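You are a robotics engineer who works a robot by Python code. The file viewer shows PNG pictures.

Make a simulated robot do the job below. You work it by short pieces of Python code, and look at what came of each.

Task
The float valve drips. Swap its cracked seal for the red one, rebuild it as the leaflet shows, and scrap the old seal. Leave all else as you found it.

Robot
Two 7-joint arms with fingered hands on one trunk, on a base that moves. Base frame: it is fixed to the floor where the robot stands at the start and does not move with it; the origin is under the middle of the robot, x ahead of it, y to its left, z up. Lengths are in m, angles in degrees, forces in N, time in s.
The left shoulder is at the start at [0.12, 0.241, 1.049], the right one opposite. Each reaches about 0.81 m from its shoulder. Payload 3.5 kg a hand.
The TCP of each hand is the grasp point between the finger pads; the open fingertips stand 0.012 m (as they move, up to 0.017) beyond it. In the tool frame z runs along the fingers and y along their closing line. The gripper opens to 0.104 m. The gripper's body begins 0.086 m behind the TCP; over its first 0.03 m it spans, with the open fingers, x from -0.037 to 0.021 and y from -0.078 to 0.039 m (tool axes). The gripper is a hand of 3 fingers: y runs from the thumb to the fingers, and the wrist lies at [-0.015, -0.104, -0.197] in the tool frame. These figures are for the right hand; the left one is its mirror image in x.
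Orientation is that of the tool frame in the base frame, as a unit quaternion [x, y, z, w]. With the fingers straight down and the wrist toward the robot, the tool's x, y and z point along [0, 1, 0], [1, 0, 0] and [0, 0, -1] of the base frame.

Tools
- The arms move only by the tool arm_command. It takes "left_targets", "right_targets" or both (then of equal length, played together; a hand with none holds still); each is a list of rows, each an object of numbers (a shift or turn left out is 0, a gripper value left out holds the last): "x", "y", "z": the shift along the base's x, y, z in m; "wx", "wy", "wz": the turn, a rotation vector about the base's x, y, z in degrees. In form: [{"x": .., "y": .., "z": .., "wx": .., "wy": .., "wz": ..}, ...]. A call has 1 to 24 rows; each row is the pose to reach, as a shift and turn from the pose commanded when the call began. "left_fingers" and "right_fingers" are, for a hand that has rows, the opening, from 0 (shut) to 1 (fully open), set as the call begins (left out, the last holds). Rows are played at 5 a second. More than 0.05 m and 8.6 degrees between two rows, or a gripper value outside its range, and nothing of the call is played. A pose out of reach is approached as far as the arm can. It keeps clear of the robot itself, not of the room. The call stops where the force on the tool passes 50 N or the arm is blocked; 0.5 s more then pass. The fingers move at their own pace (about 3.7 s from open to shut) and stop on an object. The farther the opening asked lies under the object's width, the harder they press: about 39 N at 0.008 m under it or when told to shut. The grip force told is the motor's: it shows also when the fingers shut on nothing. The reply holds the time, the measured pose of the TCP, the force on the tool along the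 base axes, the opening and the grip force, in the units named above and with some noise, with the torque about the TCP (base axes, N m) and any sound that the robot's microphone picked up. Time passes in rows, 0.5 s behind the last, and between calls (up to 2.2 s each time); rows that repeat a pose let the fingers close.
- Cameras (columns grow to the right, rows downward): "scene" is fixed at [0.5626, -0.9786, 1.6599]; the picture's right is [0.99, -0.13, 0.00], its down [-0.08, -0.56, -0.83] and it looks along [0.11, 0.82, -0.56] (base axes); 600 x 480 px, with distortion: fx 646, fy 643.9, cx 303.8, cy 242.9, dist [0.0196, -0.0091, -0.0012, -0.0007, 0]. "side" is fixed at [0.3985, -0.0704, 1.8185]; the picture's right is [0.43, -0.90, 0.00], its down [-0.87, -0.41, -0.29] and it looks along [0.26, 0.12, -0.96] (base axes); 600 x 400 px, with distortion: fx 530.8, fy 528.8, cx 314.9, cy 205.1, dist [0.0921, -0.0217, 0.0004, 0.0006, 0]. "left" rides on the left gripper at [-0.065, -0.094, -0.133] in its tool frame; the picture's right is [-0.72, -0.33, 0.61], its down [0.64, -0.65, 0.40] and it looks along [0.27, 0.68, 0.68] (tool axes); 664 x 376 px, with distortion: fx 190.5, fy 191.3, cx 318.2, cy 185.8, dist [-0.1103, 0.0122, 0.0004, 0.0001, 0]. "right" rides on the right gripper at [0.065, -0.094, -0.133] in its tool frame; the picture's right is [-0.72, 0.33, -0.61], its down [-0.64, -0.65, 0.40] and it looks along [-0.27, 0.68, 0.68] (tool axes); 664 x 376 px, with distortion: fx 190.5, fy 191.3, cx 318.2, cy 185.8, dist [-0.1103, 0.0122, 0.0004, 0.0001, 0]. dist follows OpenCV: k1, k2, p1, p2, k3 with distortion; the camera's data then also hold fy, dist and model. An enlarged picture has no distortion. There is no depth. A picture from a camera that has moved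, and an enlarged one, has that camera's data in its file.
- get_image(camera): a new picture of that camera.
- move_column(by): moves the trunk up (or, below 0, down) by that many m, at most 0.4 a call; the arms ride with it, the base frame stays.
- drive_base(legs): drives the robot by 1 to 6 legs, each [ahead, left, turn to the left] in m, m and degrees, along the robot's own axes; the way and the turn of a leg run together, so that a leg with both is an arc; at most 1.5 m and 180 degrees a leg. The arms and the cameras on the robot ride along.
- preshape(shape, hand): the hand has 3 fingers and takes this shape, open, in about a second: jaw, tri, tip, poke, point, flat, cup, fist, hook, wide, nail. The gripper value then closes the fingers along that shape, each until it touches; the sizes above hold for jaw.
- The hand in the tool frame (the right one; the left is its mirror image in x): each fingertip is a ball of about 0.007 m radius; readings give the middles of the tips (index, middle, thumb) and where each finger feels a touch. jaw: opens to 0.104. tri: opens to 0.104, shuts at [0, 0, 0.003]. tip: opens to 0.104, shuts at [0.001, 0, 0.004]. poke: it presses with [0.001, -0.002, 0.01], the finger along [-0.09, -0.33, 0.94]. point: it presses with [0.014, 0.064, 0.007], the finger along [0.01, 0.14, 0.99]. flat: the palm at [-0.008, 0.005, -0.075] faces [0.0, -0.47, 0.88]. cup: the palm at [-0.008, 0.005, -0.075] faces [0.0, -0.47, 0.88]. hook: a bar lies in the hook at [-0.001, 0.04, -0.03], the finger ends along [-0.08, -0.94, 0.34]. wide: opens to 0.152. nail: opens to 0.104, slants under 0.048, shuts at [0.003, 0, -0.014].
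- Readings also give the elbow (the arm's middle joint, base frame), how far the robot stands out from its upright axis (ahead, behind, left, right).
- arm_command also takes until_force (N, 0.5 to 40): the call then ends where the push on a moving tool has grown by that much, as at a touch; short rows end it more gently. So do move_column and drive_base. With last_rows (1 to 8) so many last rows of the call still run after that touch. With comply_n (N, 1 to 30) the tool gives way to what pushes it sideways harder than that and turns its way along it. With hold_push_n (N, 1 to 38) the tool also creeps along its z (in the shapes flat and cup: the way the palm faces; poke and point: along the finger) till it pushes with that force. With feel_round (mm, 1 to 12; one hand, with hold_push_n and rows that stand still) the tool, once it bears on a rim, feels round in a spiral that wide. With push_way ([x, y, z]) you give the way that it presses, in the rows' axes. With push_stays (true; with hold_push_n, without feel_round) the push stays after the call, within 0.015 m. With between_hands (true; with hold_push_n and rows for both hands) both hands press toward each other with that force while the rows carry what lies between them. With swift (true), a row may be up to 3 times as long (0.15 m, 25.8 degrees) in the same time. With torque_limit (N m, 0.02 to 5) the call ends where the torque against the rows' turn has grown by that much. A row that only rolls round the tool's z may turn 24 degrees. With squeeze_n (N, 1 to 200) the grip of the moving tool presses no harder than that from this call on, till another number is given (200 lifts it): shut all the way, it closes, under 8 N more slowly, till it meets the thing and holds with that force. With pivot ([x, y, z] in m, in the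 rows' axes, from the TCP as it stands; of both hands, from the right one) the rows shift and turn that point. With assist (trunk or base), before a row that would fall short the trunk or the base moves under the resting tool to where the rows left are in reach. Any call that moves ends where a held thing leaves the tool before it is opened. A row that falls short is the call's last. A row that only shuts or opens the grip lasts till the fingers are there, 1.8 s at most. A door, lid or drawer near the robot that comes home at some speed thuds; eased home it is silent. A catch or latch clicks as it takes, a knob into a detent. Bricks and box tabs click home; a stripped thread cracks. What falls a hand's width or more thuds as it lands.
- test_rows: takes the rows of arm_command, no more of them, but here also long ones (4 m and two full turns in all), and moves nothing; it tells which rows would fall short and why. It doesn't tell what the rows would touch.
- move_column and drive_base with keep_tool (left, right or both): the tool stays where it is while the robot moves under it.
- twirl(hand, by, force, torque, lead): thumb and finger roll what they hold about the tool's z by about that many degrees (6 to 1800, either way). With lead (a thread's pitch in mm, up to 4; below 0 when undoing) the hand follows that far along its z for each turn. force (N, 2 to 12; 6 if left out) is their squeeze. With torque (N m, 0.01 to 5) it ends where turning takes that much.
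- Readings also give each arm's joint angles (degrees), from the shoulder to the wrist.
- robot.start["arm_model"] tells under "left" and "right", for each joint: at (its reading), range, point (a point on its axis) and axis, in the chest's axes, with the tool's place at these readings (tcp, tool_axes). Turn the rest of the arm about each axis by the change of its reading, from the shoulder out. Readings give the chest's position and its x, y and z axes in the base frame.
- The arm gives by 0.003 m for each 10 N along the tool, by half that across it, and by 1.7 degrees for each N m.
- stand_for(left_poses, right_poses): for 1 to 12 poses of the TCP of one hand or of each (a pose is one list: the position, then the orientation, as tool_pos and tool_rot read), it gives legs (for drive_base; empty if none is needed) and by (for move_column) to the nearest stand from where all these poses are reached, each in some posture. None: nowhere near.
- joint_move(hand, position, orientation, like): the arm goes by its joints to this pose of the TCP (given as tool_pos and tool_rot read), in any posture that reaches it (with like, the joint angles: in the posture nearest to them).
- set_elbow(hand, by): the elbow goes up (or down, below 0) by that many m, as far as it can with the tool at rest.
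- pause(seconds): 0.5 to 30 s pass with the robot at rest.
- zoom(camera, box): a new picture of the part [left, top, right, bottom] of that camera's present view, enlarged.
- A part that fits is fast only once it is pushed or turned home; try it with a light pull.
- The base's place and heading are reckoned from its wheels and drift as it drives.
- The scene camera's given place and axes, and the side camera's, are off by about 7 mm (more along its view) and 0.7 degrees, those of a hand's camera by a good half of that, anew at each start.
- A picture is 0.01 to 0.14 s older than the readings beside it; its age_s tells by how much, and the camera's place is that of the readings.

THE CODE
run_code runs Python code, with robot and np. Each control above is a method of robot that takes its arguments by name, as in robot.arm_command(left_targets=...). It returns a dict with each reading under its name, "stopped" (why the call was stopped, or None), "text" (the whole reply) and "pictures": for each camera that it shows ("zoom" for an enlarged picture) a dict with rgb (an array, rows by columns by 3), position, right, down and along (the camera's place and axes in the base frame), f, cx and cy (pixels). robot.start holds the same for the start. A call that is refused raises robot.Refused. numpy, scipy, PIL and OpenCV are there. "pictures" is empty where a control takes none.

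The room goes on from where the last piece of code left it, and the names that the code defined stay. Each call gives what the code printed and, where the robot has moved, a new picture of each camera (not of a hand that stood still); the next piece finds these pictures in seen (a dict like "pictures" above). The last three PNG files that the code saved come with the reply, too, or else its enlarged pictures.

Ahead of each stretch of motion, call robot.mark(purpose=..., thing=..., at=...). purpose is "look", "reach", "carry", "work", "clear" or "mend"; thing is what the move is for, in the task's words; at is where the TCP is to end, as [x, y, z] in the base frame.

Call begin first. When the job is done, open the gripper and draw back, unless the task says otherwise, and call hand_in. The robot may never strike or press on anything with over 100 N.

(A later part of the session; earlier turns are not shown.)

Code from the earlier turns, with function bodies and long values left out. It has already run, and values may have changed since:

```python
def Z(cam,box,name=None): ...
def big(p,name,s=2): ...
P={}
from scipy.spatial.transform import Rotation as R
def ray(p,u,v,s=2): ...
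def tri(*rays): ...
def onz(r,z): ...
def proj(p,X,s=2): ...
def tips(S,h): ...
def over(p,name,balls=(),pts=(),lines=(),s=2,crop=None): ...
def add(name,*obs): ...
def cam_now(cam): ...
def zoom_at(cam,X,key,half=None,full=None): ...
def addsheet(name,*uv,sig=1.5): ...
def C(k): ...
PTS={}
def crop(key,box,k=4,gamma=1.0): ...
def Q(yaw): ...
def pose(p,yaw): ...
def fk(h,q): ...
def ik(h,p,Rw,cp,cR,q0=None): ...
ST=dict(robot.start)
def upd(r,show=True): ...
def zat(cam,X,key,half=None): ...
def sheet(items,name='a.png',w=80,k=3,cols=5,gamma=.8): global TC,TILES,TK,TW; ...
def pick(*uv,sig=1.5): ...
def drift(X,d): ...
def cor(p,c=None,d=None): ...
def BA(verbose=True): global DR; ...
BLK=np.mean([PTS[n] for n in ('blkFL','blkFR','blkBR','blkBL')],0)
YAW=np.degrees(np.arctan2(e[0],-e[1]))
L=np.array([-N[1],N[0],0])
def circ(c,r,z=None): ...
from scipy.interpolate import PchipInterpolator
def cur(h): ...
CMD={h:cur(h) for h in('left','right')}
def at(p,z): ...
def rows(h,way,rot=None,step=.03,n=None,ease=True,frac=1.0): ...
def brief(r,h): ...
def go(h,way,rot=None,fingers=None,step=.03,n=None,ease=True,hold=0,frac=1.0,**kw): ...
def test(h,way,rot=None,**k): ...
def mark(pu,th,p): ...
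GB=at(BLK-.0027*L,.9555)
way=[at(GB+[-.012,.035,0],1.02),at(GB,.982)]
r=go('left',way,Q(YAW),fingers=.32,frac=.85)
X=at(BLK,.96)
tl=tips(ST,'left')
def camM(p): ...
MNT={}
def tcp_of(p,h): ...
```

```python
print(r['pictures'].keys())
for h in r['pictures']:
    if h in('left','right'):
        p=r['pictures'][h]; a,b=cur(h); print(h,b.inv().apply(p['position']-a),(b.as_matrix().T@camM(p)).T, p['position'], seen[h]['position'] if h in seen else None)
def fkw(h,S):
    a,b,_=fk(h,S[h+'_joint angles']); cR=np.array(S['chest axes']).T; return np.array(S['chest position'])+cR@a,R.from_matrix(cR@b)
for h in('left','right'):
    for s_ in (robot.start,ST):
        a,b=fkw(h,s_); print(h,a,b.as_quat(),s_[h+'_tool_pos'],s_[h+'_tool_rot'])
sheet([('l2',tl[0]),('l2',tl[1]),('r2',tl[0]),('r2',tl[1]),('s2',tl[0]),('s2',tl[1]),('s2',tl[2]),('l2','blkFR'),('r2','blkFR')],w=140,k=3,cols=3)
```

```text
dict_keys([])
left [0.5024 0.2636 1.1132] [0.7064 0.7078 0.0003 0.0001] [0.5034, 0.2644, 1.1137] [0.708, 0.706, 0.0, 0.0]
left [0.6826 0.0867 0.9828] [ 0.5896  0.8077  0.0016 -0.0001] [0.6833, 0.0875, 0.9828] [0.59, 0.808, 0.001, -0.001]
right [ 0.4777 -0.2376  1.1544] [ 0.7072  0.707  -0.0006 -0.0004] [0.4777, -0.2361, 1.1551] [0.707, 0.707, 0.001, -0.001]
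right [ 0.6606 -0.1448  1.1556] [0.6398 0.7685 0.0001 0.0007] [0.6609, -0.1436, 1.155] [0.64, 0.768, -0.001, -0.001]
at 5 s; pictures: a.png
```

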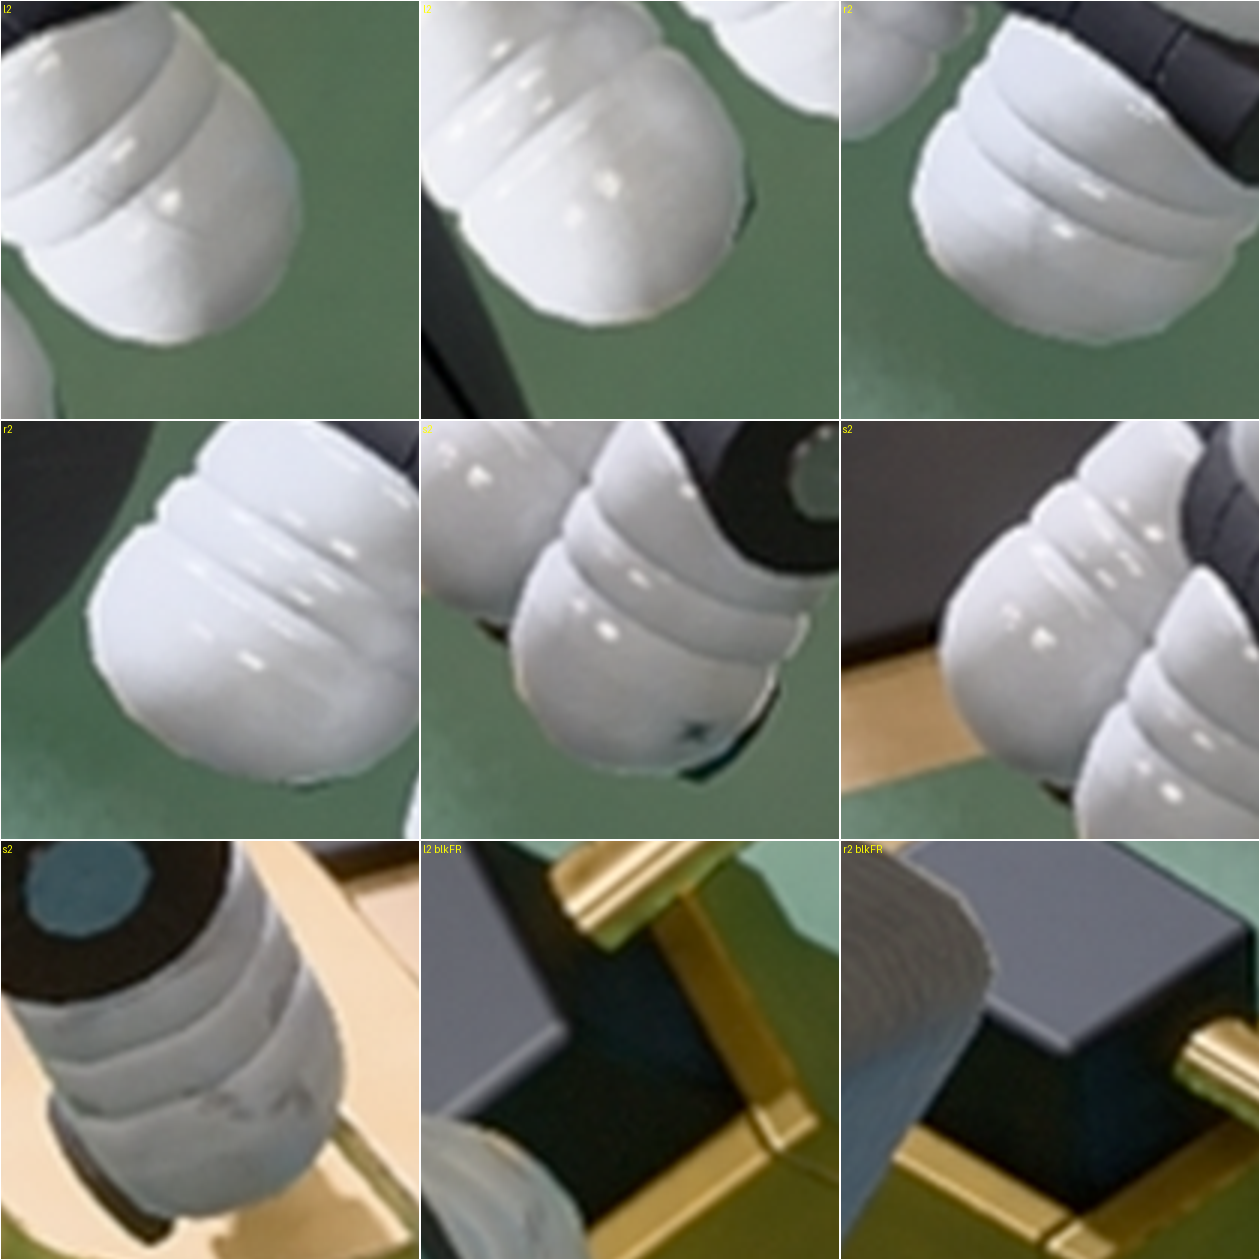

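```python
add('blkFR',('l2',683.5,363),('r2',768.5,466))
r=go('left',[GB],n=4)
r=go('left',[GB],n=2,fingers=0,squeeze_n=20)
def look3(X,h,tag,cams=('left','right','scene'),pts=(),lines=(),balls=True):
    t=tips(ST,h)
    for c,n in zip(cams,('a.png','b.png','c.png')):
        k=c[0:2]+tag
        if zat(c,X,k,70 if c==h else None) is not None: over(C(k),n,balls=[(q,.007) for q in t] if balls else (),pts=pts,lines=lines)
look3(at(BLK,.95),'left','3',balls=False)
```

```text
time_s: 5.7
left_tool_pos: [0.6834, 0.0889, 0.9562]
left_tool_rot: [0.59, 0.808, 0.002, 0.0]
left_ft_force: [-0.1, -0.3, -0.7]
left_ft_torque: [0.02, -0.01, 0.03]
left_opening: 0.0314
left_finger_force: 0.0
left_shape: jaw
left_fingertips: [[-0.0064, 0.0227, 0.0042], [0.0117, 0.0228, 0.0039], [-0.0007, -0.0242, 0.0028]]
left_joint angles: [123.1, 10.3, -89.3, 100.0, 70.2, -95.0, 95.3]
left_elbow: [0.501, 0.3377, 1.142]
left joints allow a turn about the tool's z of: [160.0, -90.0]
chest position: [0.246, 0.0199, 1.0579]
stopped: None 

err mm [1.  2.7 0.7] deg [ 0.19 -0.14 -0.04]
time_s: 7.6
left_tool_pos: [0.6841, 0.0804, 0.9566]
left_tool_rot: [0.595, 0.804, -0.001, 0.006]
left_ft_force: [6.0, -16.4, -0.2]
left_mean force: [0.51, -1.77, 0.18]
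left_ft_torque: [-0.24, -0.15, -0.33]
left_opening: 0.004
left_finger_force: 20.4
left_shape: jaw
left_fingertips: [[-0.0053, 0.0062, 0.0041], [0.0118, 0.0122, 0.0049], [0.0054, -0.0109, 0.0025]]
left_touch: [[-0.0042, 0.007, 0.0099], [0.0144, 0.0103, 0.0112], [0.0049, -0.0071, 0.003]]
left_joint angles: [123.0, 10.1, -89.2, 100.0, 70.0, -94.2, 95.4]
left_elbow: [0.4995, 0.3353, 1.1392]
left joints allow a turn about the tool's z of: [160.0, -90.0]
chest position: [0.2475, 0.0188, 1.0562]
stopped: None 

err mm [ 1.7 -5.8  1.1] deg [-0.5  -0.49 -0.78]
at 8 s; pictures: scene, left, side, a.png, b.png, c.png
```

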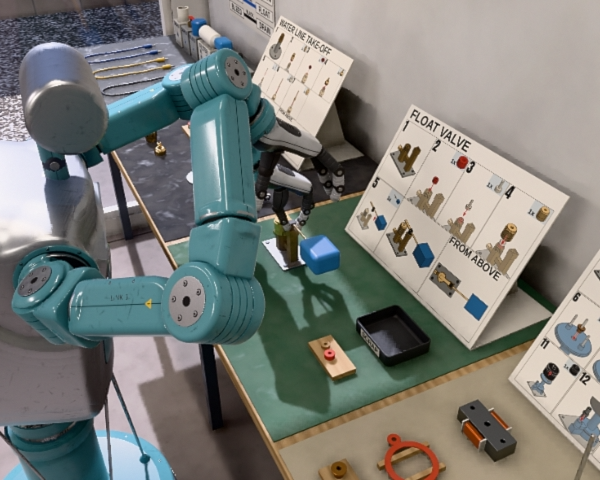

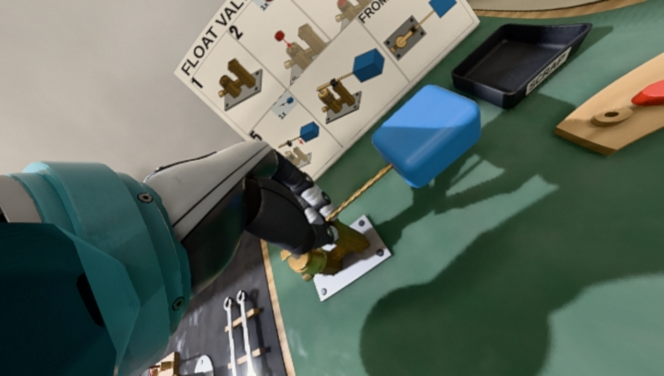

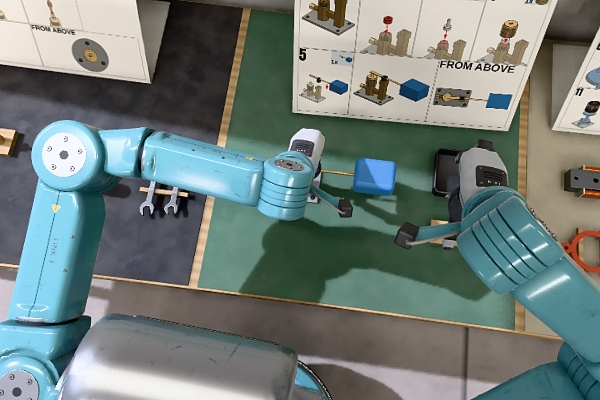

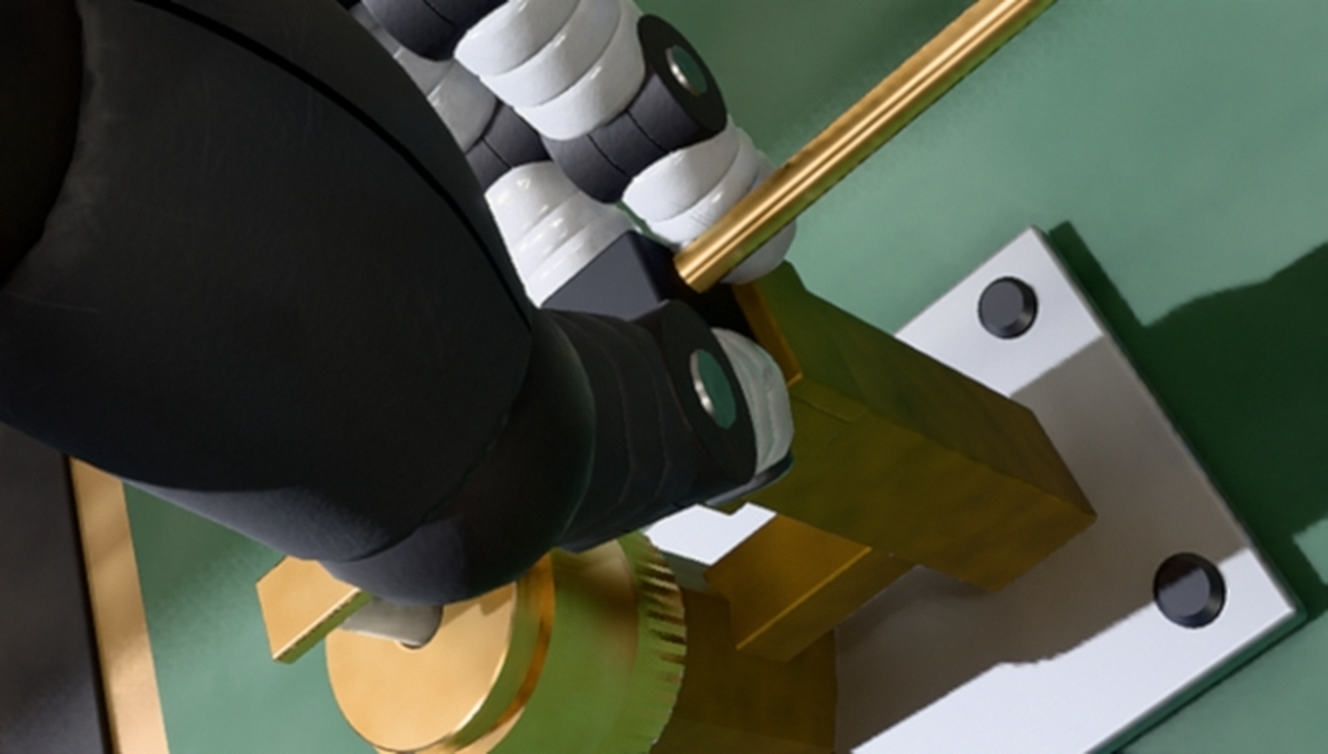

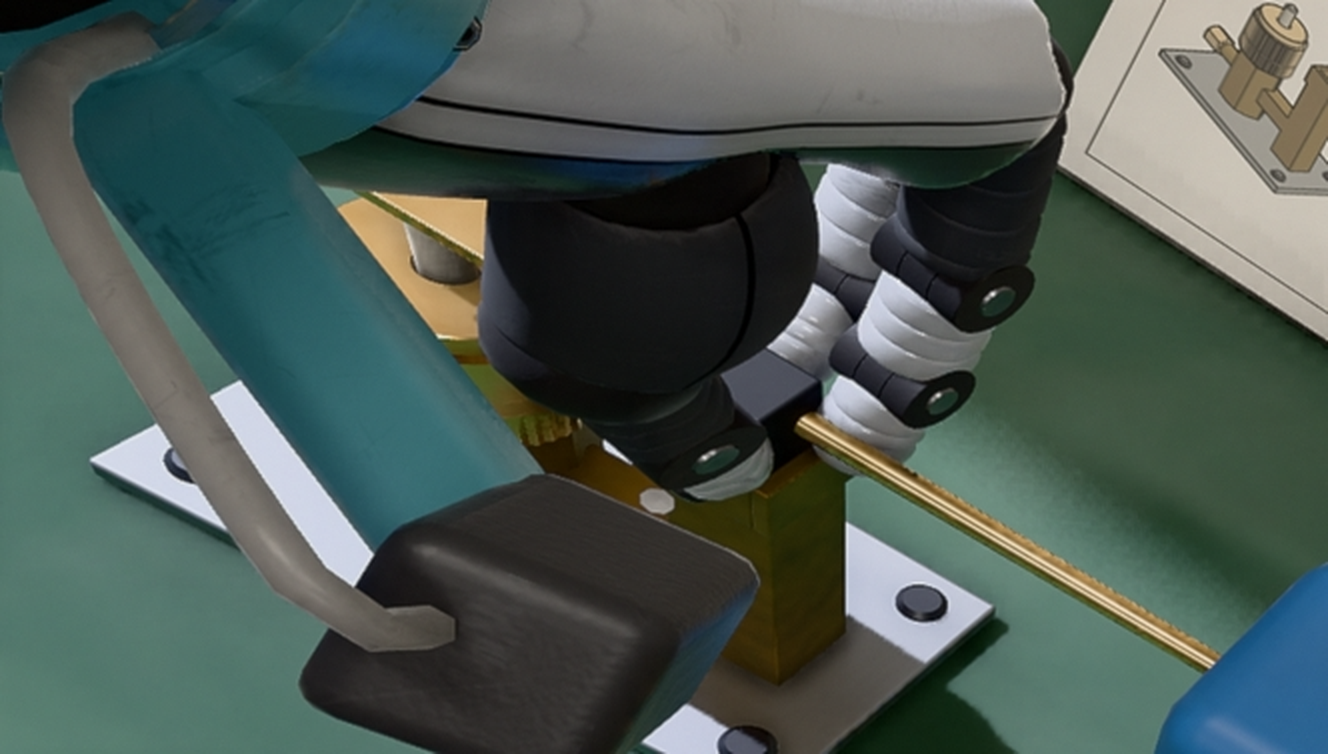

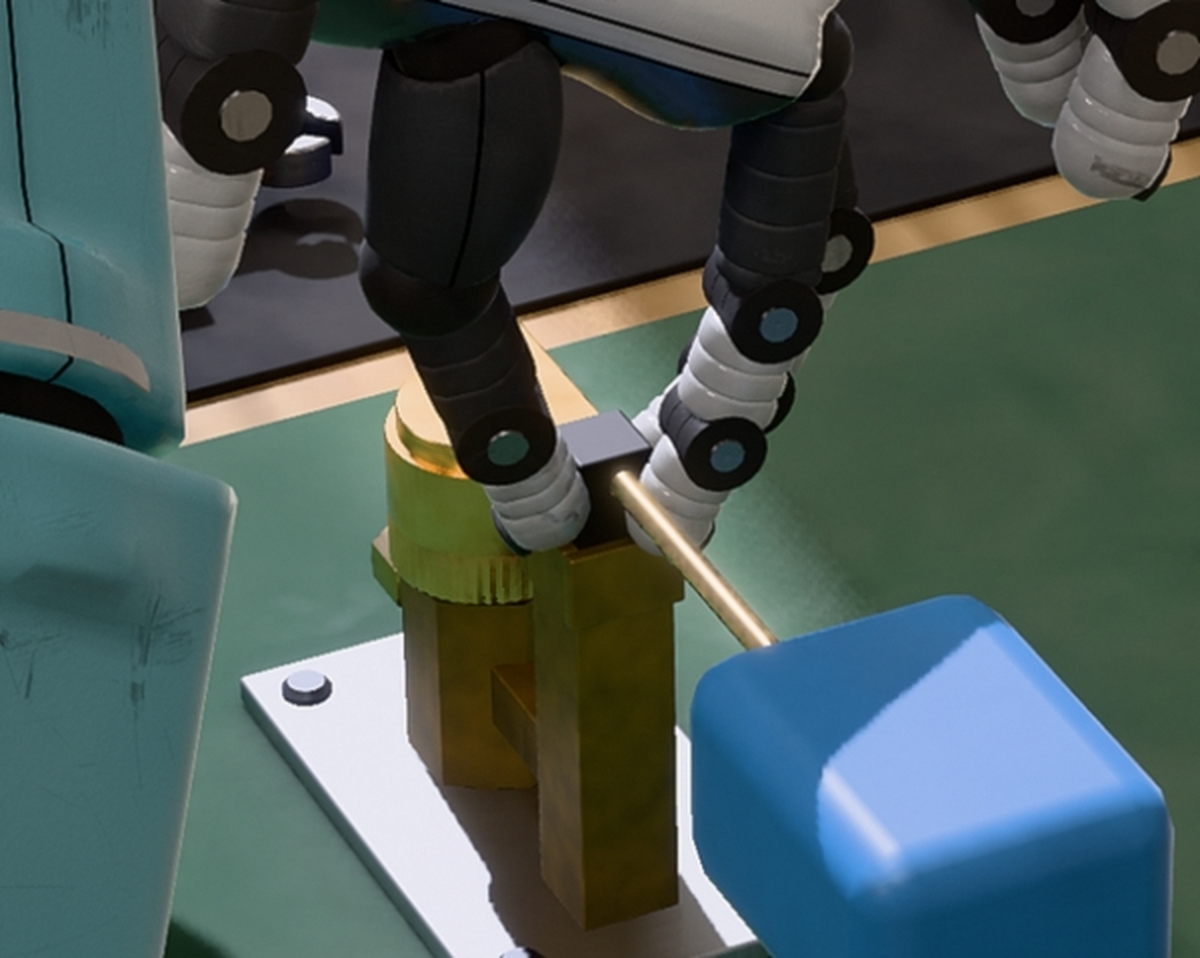

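```python
G2=GB-.0065*L+[0,0,.0005]
mark('work','float arm',G2+[0,0,.03])
r=go('left',[G2],n=2,hold=3)
```

```text
time_s: 9.2
left_tool_pos: [0.6836, 0.0815, 0.9561]
left_tool_rot: [0.588, 0.809, 0.003, 0.0]
left_ft_force: [-2.4, 2.5, -0.1]
left_mean force: [1.27, -3.45, -0.38]
left_ft_torque: [0.06, 0.03, 0.14]
left_opening: 0.0039
left_finger_force: 19.8
left_shape: jaw
left_fingertips: [[-0.0117, 0.0026, 0.0027], [0.0094, 0.0121, 0.0039], [0.004, -0.0133, 0.0027]]
left_touch: [[-0.0123, 0.0001, -0.0002], [0.0096, 0.0084, 0.0096], [0.0032, -0.0089, 0.0033]]
left_joint angles: [123.1, 9.1, -89.3, 98.8, 70.2, -95.3, 95.3]
left_elbow: [0.5057, 0.3309, 1.1417]
left joints allow a turn about the tool's z of: [160.0, -80.0]
chest position: [0.2449, 0.0218, 1.0569]
heard: pop
stopped: None 

err mm [-0.8  1.5  0.1] deg [ 0.28 -0.2   0.21]
at 9 s; pictures: scene, side
```

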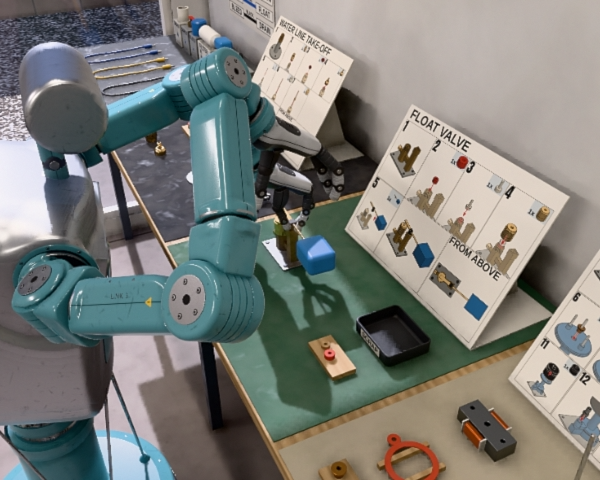

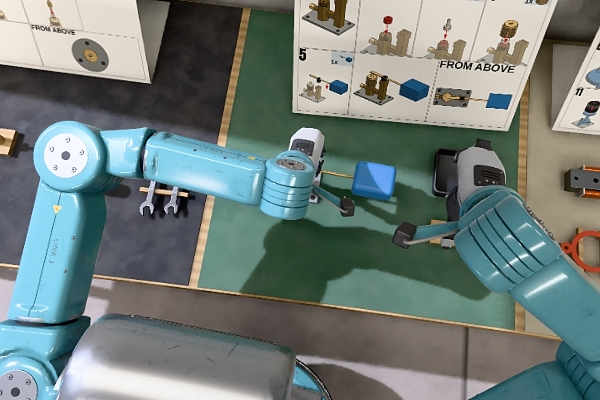

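```python
look3(at(BLK,.95),'left','4',balls=False)
```

```text
at 9 s; pictures: a.png, b.png, c.png
```

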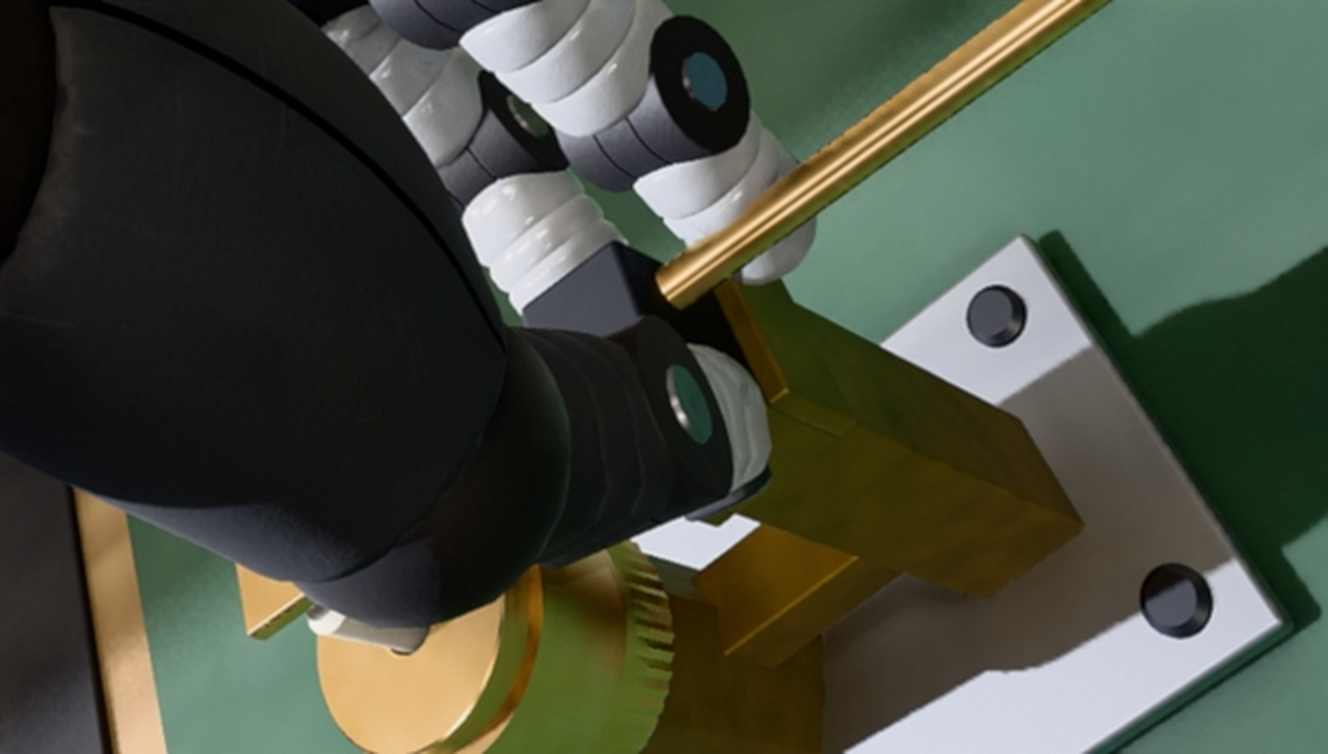

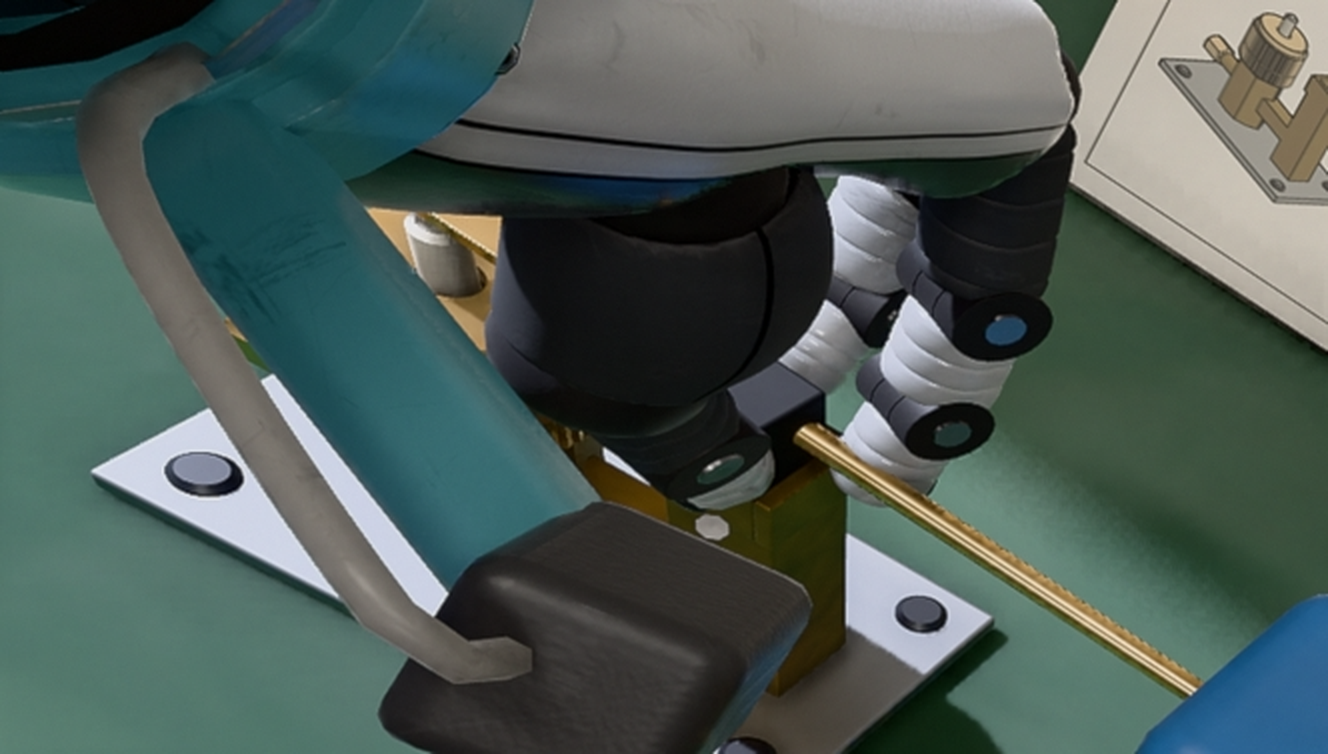

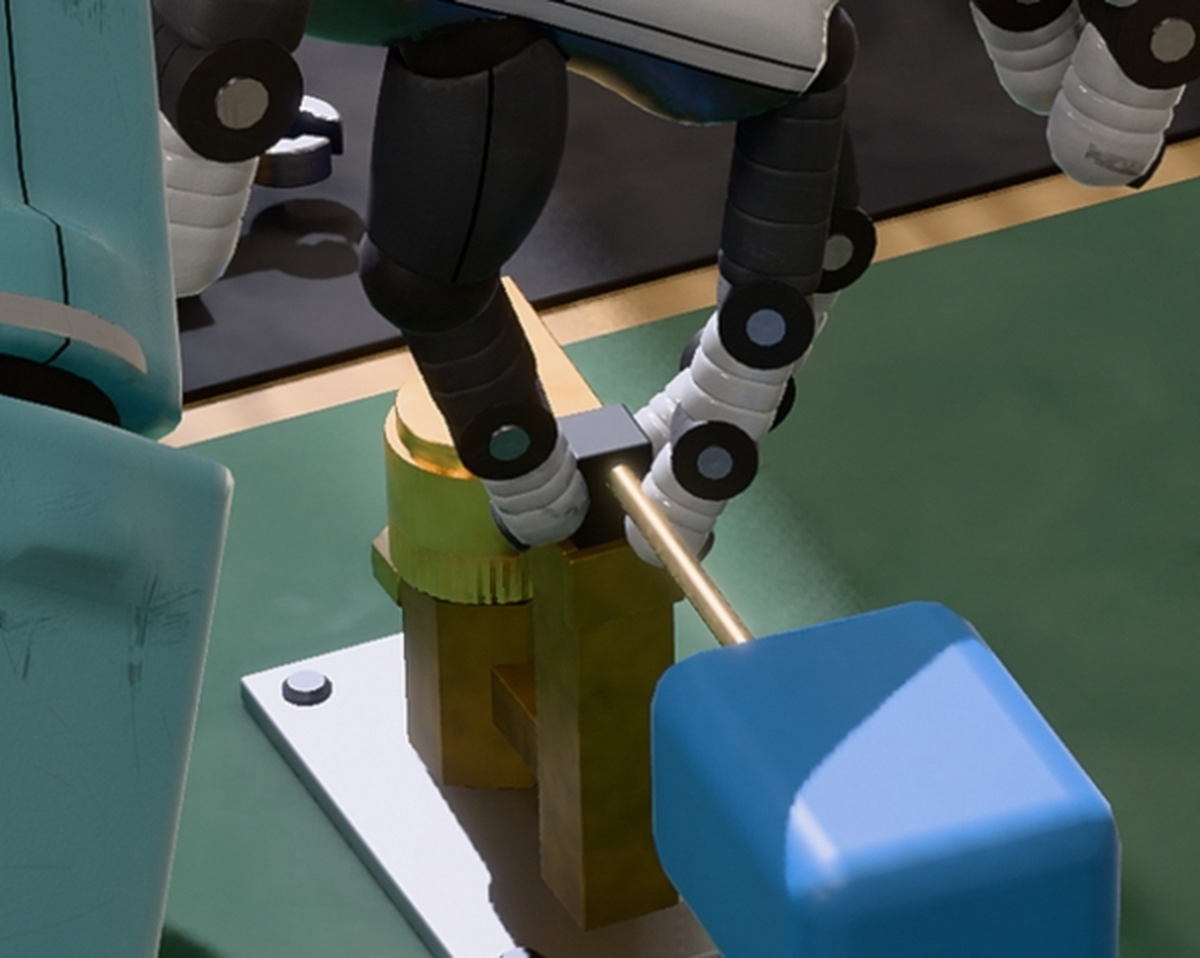

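```python
mark('mend','float arm',at(BLK,.957))
r=go('left',[G2],n=2,fingers=.3)
r=go('left',[at(BLK-.001*L,.985)],n=3)
r=upd(robot.preshape(shape='tip',hand='left'),False); brief(r,'left')
look3(at(BLK,.95),'left','5',balls=True,pts=[PTS[q] for q in ('blkFL','blkFR','blkBR','blkBL','plateFL','plateFR','rimFR')])
```

```text
time_s: 10.7
left_tool_pos: [0.684, 0.08, 0.9579]
left_tool_rot: [0.589, 0.808, 0.002, 0.0]
left_ft_force: [0.5, 0.0, 0.4]
left_mean force: [-0.46, 1.2, -0.52]
left_ft_torque: [0.03, 0.02, 0.01]
left_opening: 0.0325
left_finger_force: 0.1
left_shape: jaw
left_fingertips: [[-0.0057, 0.023, 0.0037], [0.011, 0.0228, 0.0039], [0.0001, -0.0236, 0.0026]]
left_joint angles: [123.2, 9.0, -89.1, 98.8, 70.3, -95.2, 95.3]
left_elbow: [0.5028, 0.3294, 1.1405]
left joints allow a turn about the tool's z of: [160.0, -80.0]
chest position: [0.245, 0.0213, 1.0569]
stopped: None 

err mm [-0.4 -0.   1.9] deg [ 0.19 -0.14  0.05]
time_s: 11.7
left_tool_pos: [0.6821, 0.086, 0.9866]
left_tool_rot: [0.589, 0.808, 0.002, 0.002]
left_ft_force: [-0.9, 0.4, -0.5]
left_ft_torque: [0.0, -0.02, -0.02]
left_opening: 0.0325
left_finger_force: 0.0
left_shape: jaw
left_fingertips: [[-0.0057, 0.023, 0.0037], [0.011, 0.0228, 0.0039], [0.0001, -0.0236, 0.0026]]
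left_joint angles: [125.5, 10.0, -86.4, 97.8, 72.8, -97.2, 92.7]
left_elbow: [0.4954, 0.3363, 1.154]
left joints allow a turn about the tool's z of: [150.0, -80.0]
chest position: [0.2449, 0.0213, 1.0569]
stopped: None 

err mm [ 0.2 -1.8  1.6] deg [ 0.05 -0.32  0.05]
time_s: 12.6
left_tool_pos: [0.6822, 0.086, 0.9866]
left_tool_rot: [0.59, 0.807, 0.002, 0.0]
left_ft_force: [-0.3, -0.5, 0.4]
left_ft_torque: [0.03, -0.02, -0.02]
left_opening: 0.0962
left_finger_force: 0.1
left_shape: tip
left_fingertips: [[-0.0014, 0.0585, 0.0028], [0.0084, -0.0033, -0.0455], [0.0, -0.0579, 0.0024]]
left_joint angles: [125.5, 10.0, -86.5, 97.8, 72.7, -97.2, 92.7]
left_elbow: [0.4954, 0.3363, 1.154]
chest position: [0.245, 0.0213, 1.0569]
stopped: None
at 13 s; pictures: scene, left, side, a.png, b.png, c.png
```

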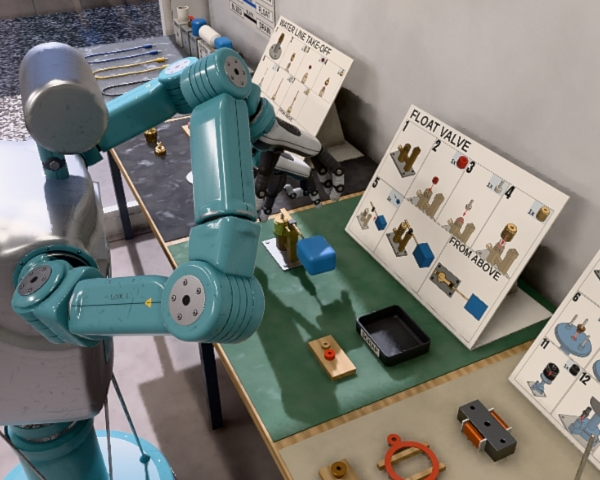

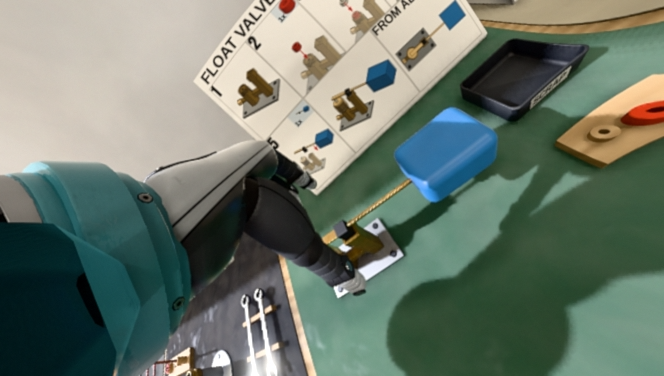

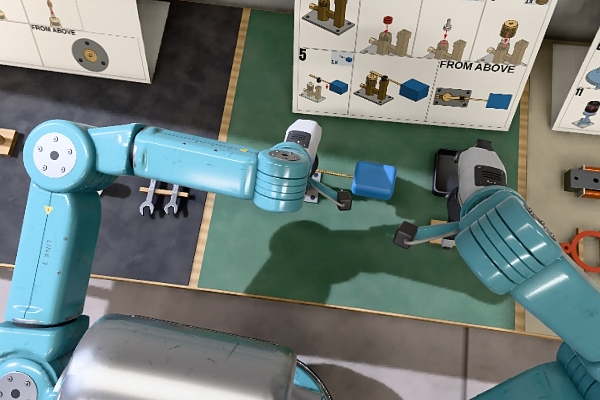

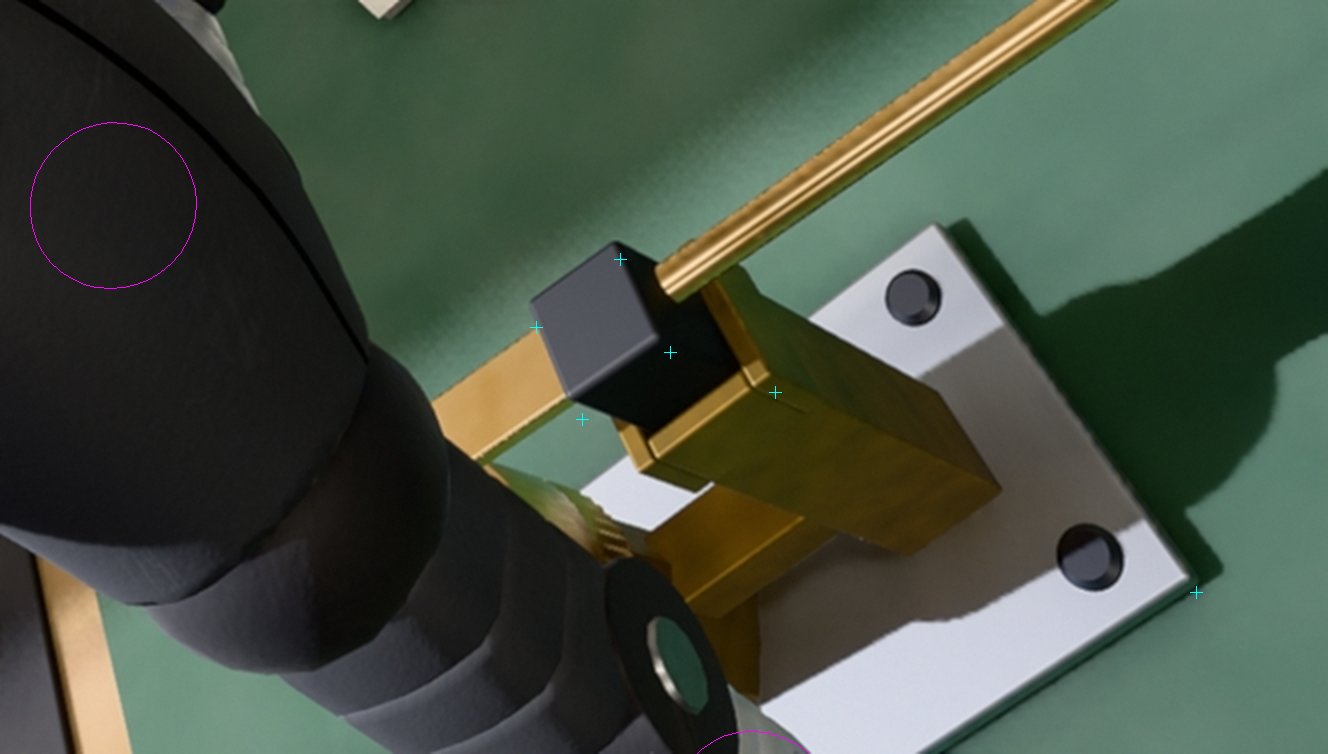

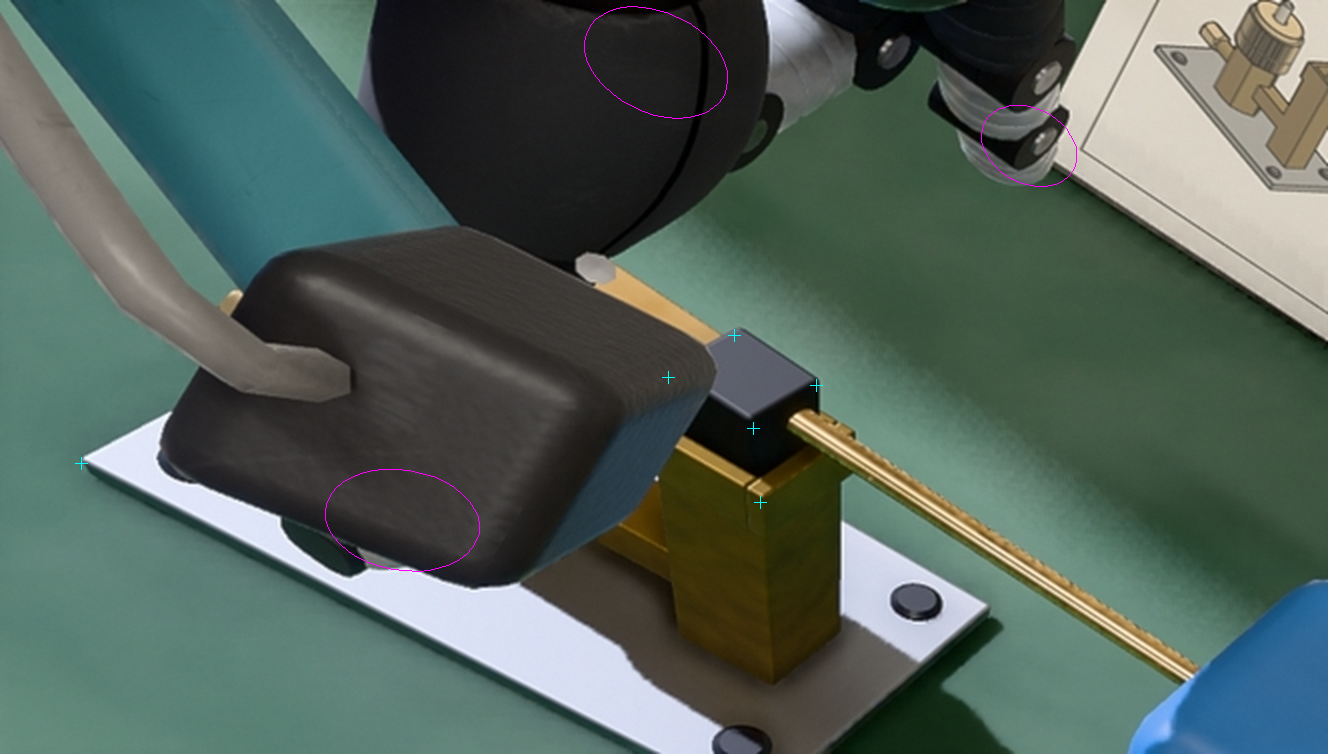

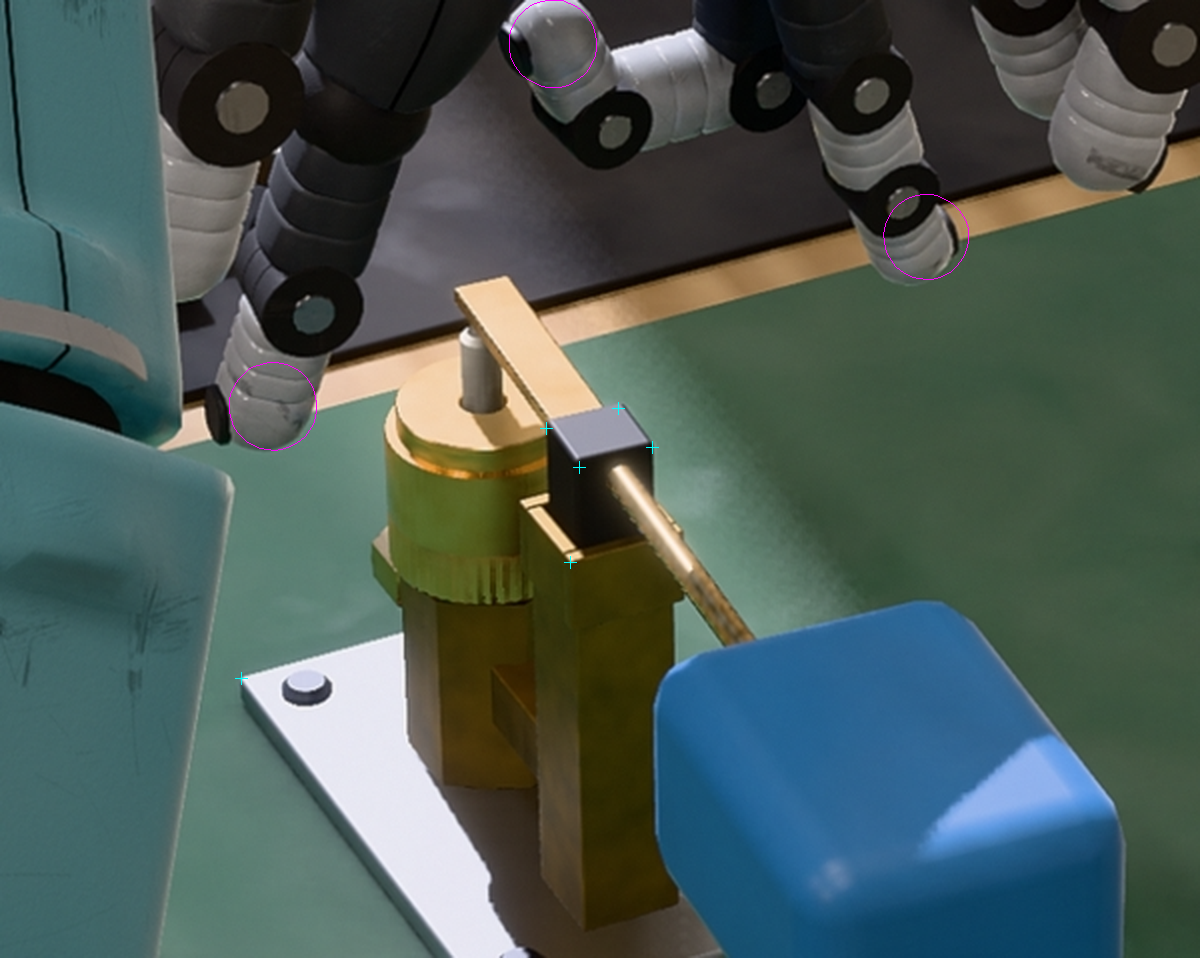

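```python
a,b=cur('left'); print(b.inv().apply(P['le5']['position']-a))
G3=at(BLK+.0005*L,.9575)
mark('reach','float arm',G3)
r=go('left',[G3],Q(YAW-1.5),n=8,fingers=.25,hold=4)
look3(at(BLK,.95),'left','6',balls=True,pts=[PTS[q] for q in ('blkFL','blkFR','blkBR','blkBL','plateFL','plateFR','rimFR')])
a,b=cur('left'); print(b.inv().apply(P['le6']['position']-a))
```

```text
[-0.0649 -0.0937 -0.1328]
time_s: 15.3
left_tool_pos: [0.6822, 0.0887, 0.9579]
left_tool_rot: [0.601, 0.8, 0.001, 0.0]
left_ft_force: [-0.5, 0.5, -0.1]
left_mean force: [0.13, -0.27, 0.01]
left_ft_torque: [0.0, 0.0, 0.03]
left_opening: 0.0266
left_finger_force: 0.0
left_shape: tip
left_fingertips: [[0.0003, 0.0201, 0.0043], [0.0091, -0.0033, -0.0473], [0.0, -0.0213, 0.0016]]
left_joint angles: [123.9, 11.2, -89.3, 100.7, 70.8, -94.1, 94.0]
left_elbow: [0.4978, 0.3417, 1.1443]
left joints allow a turn about the tool's z of: [160.0, -90.0]
chest position: [0.2468, 0.0204, 1.0551]
stopped: None 

err mm [ 0.7 -0.6  0.4] deg [ 0.09 -0.07 -0.1 ]
[-0.0649 -0.0941 -0.1327]
at 15 s; pictures: scene, left, side, a.png, b.png, c.png
```

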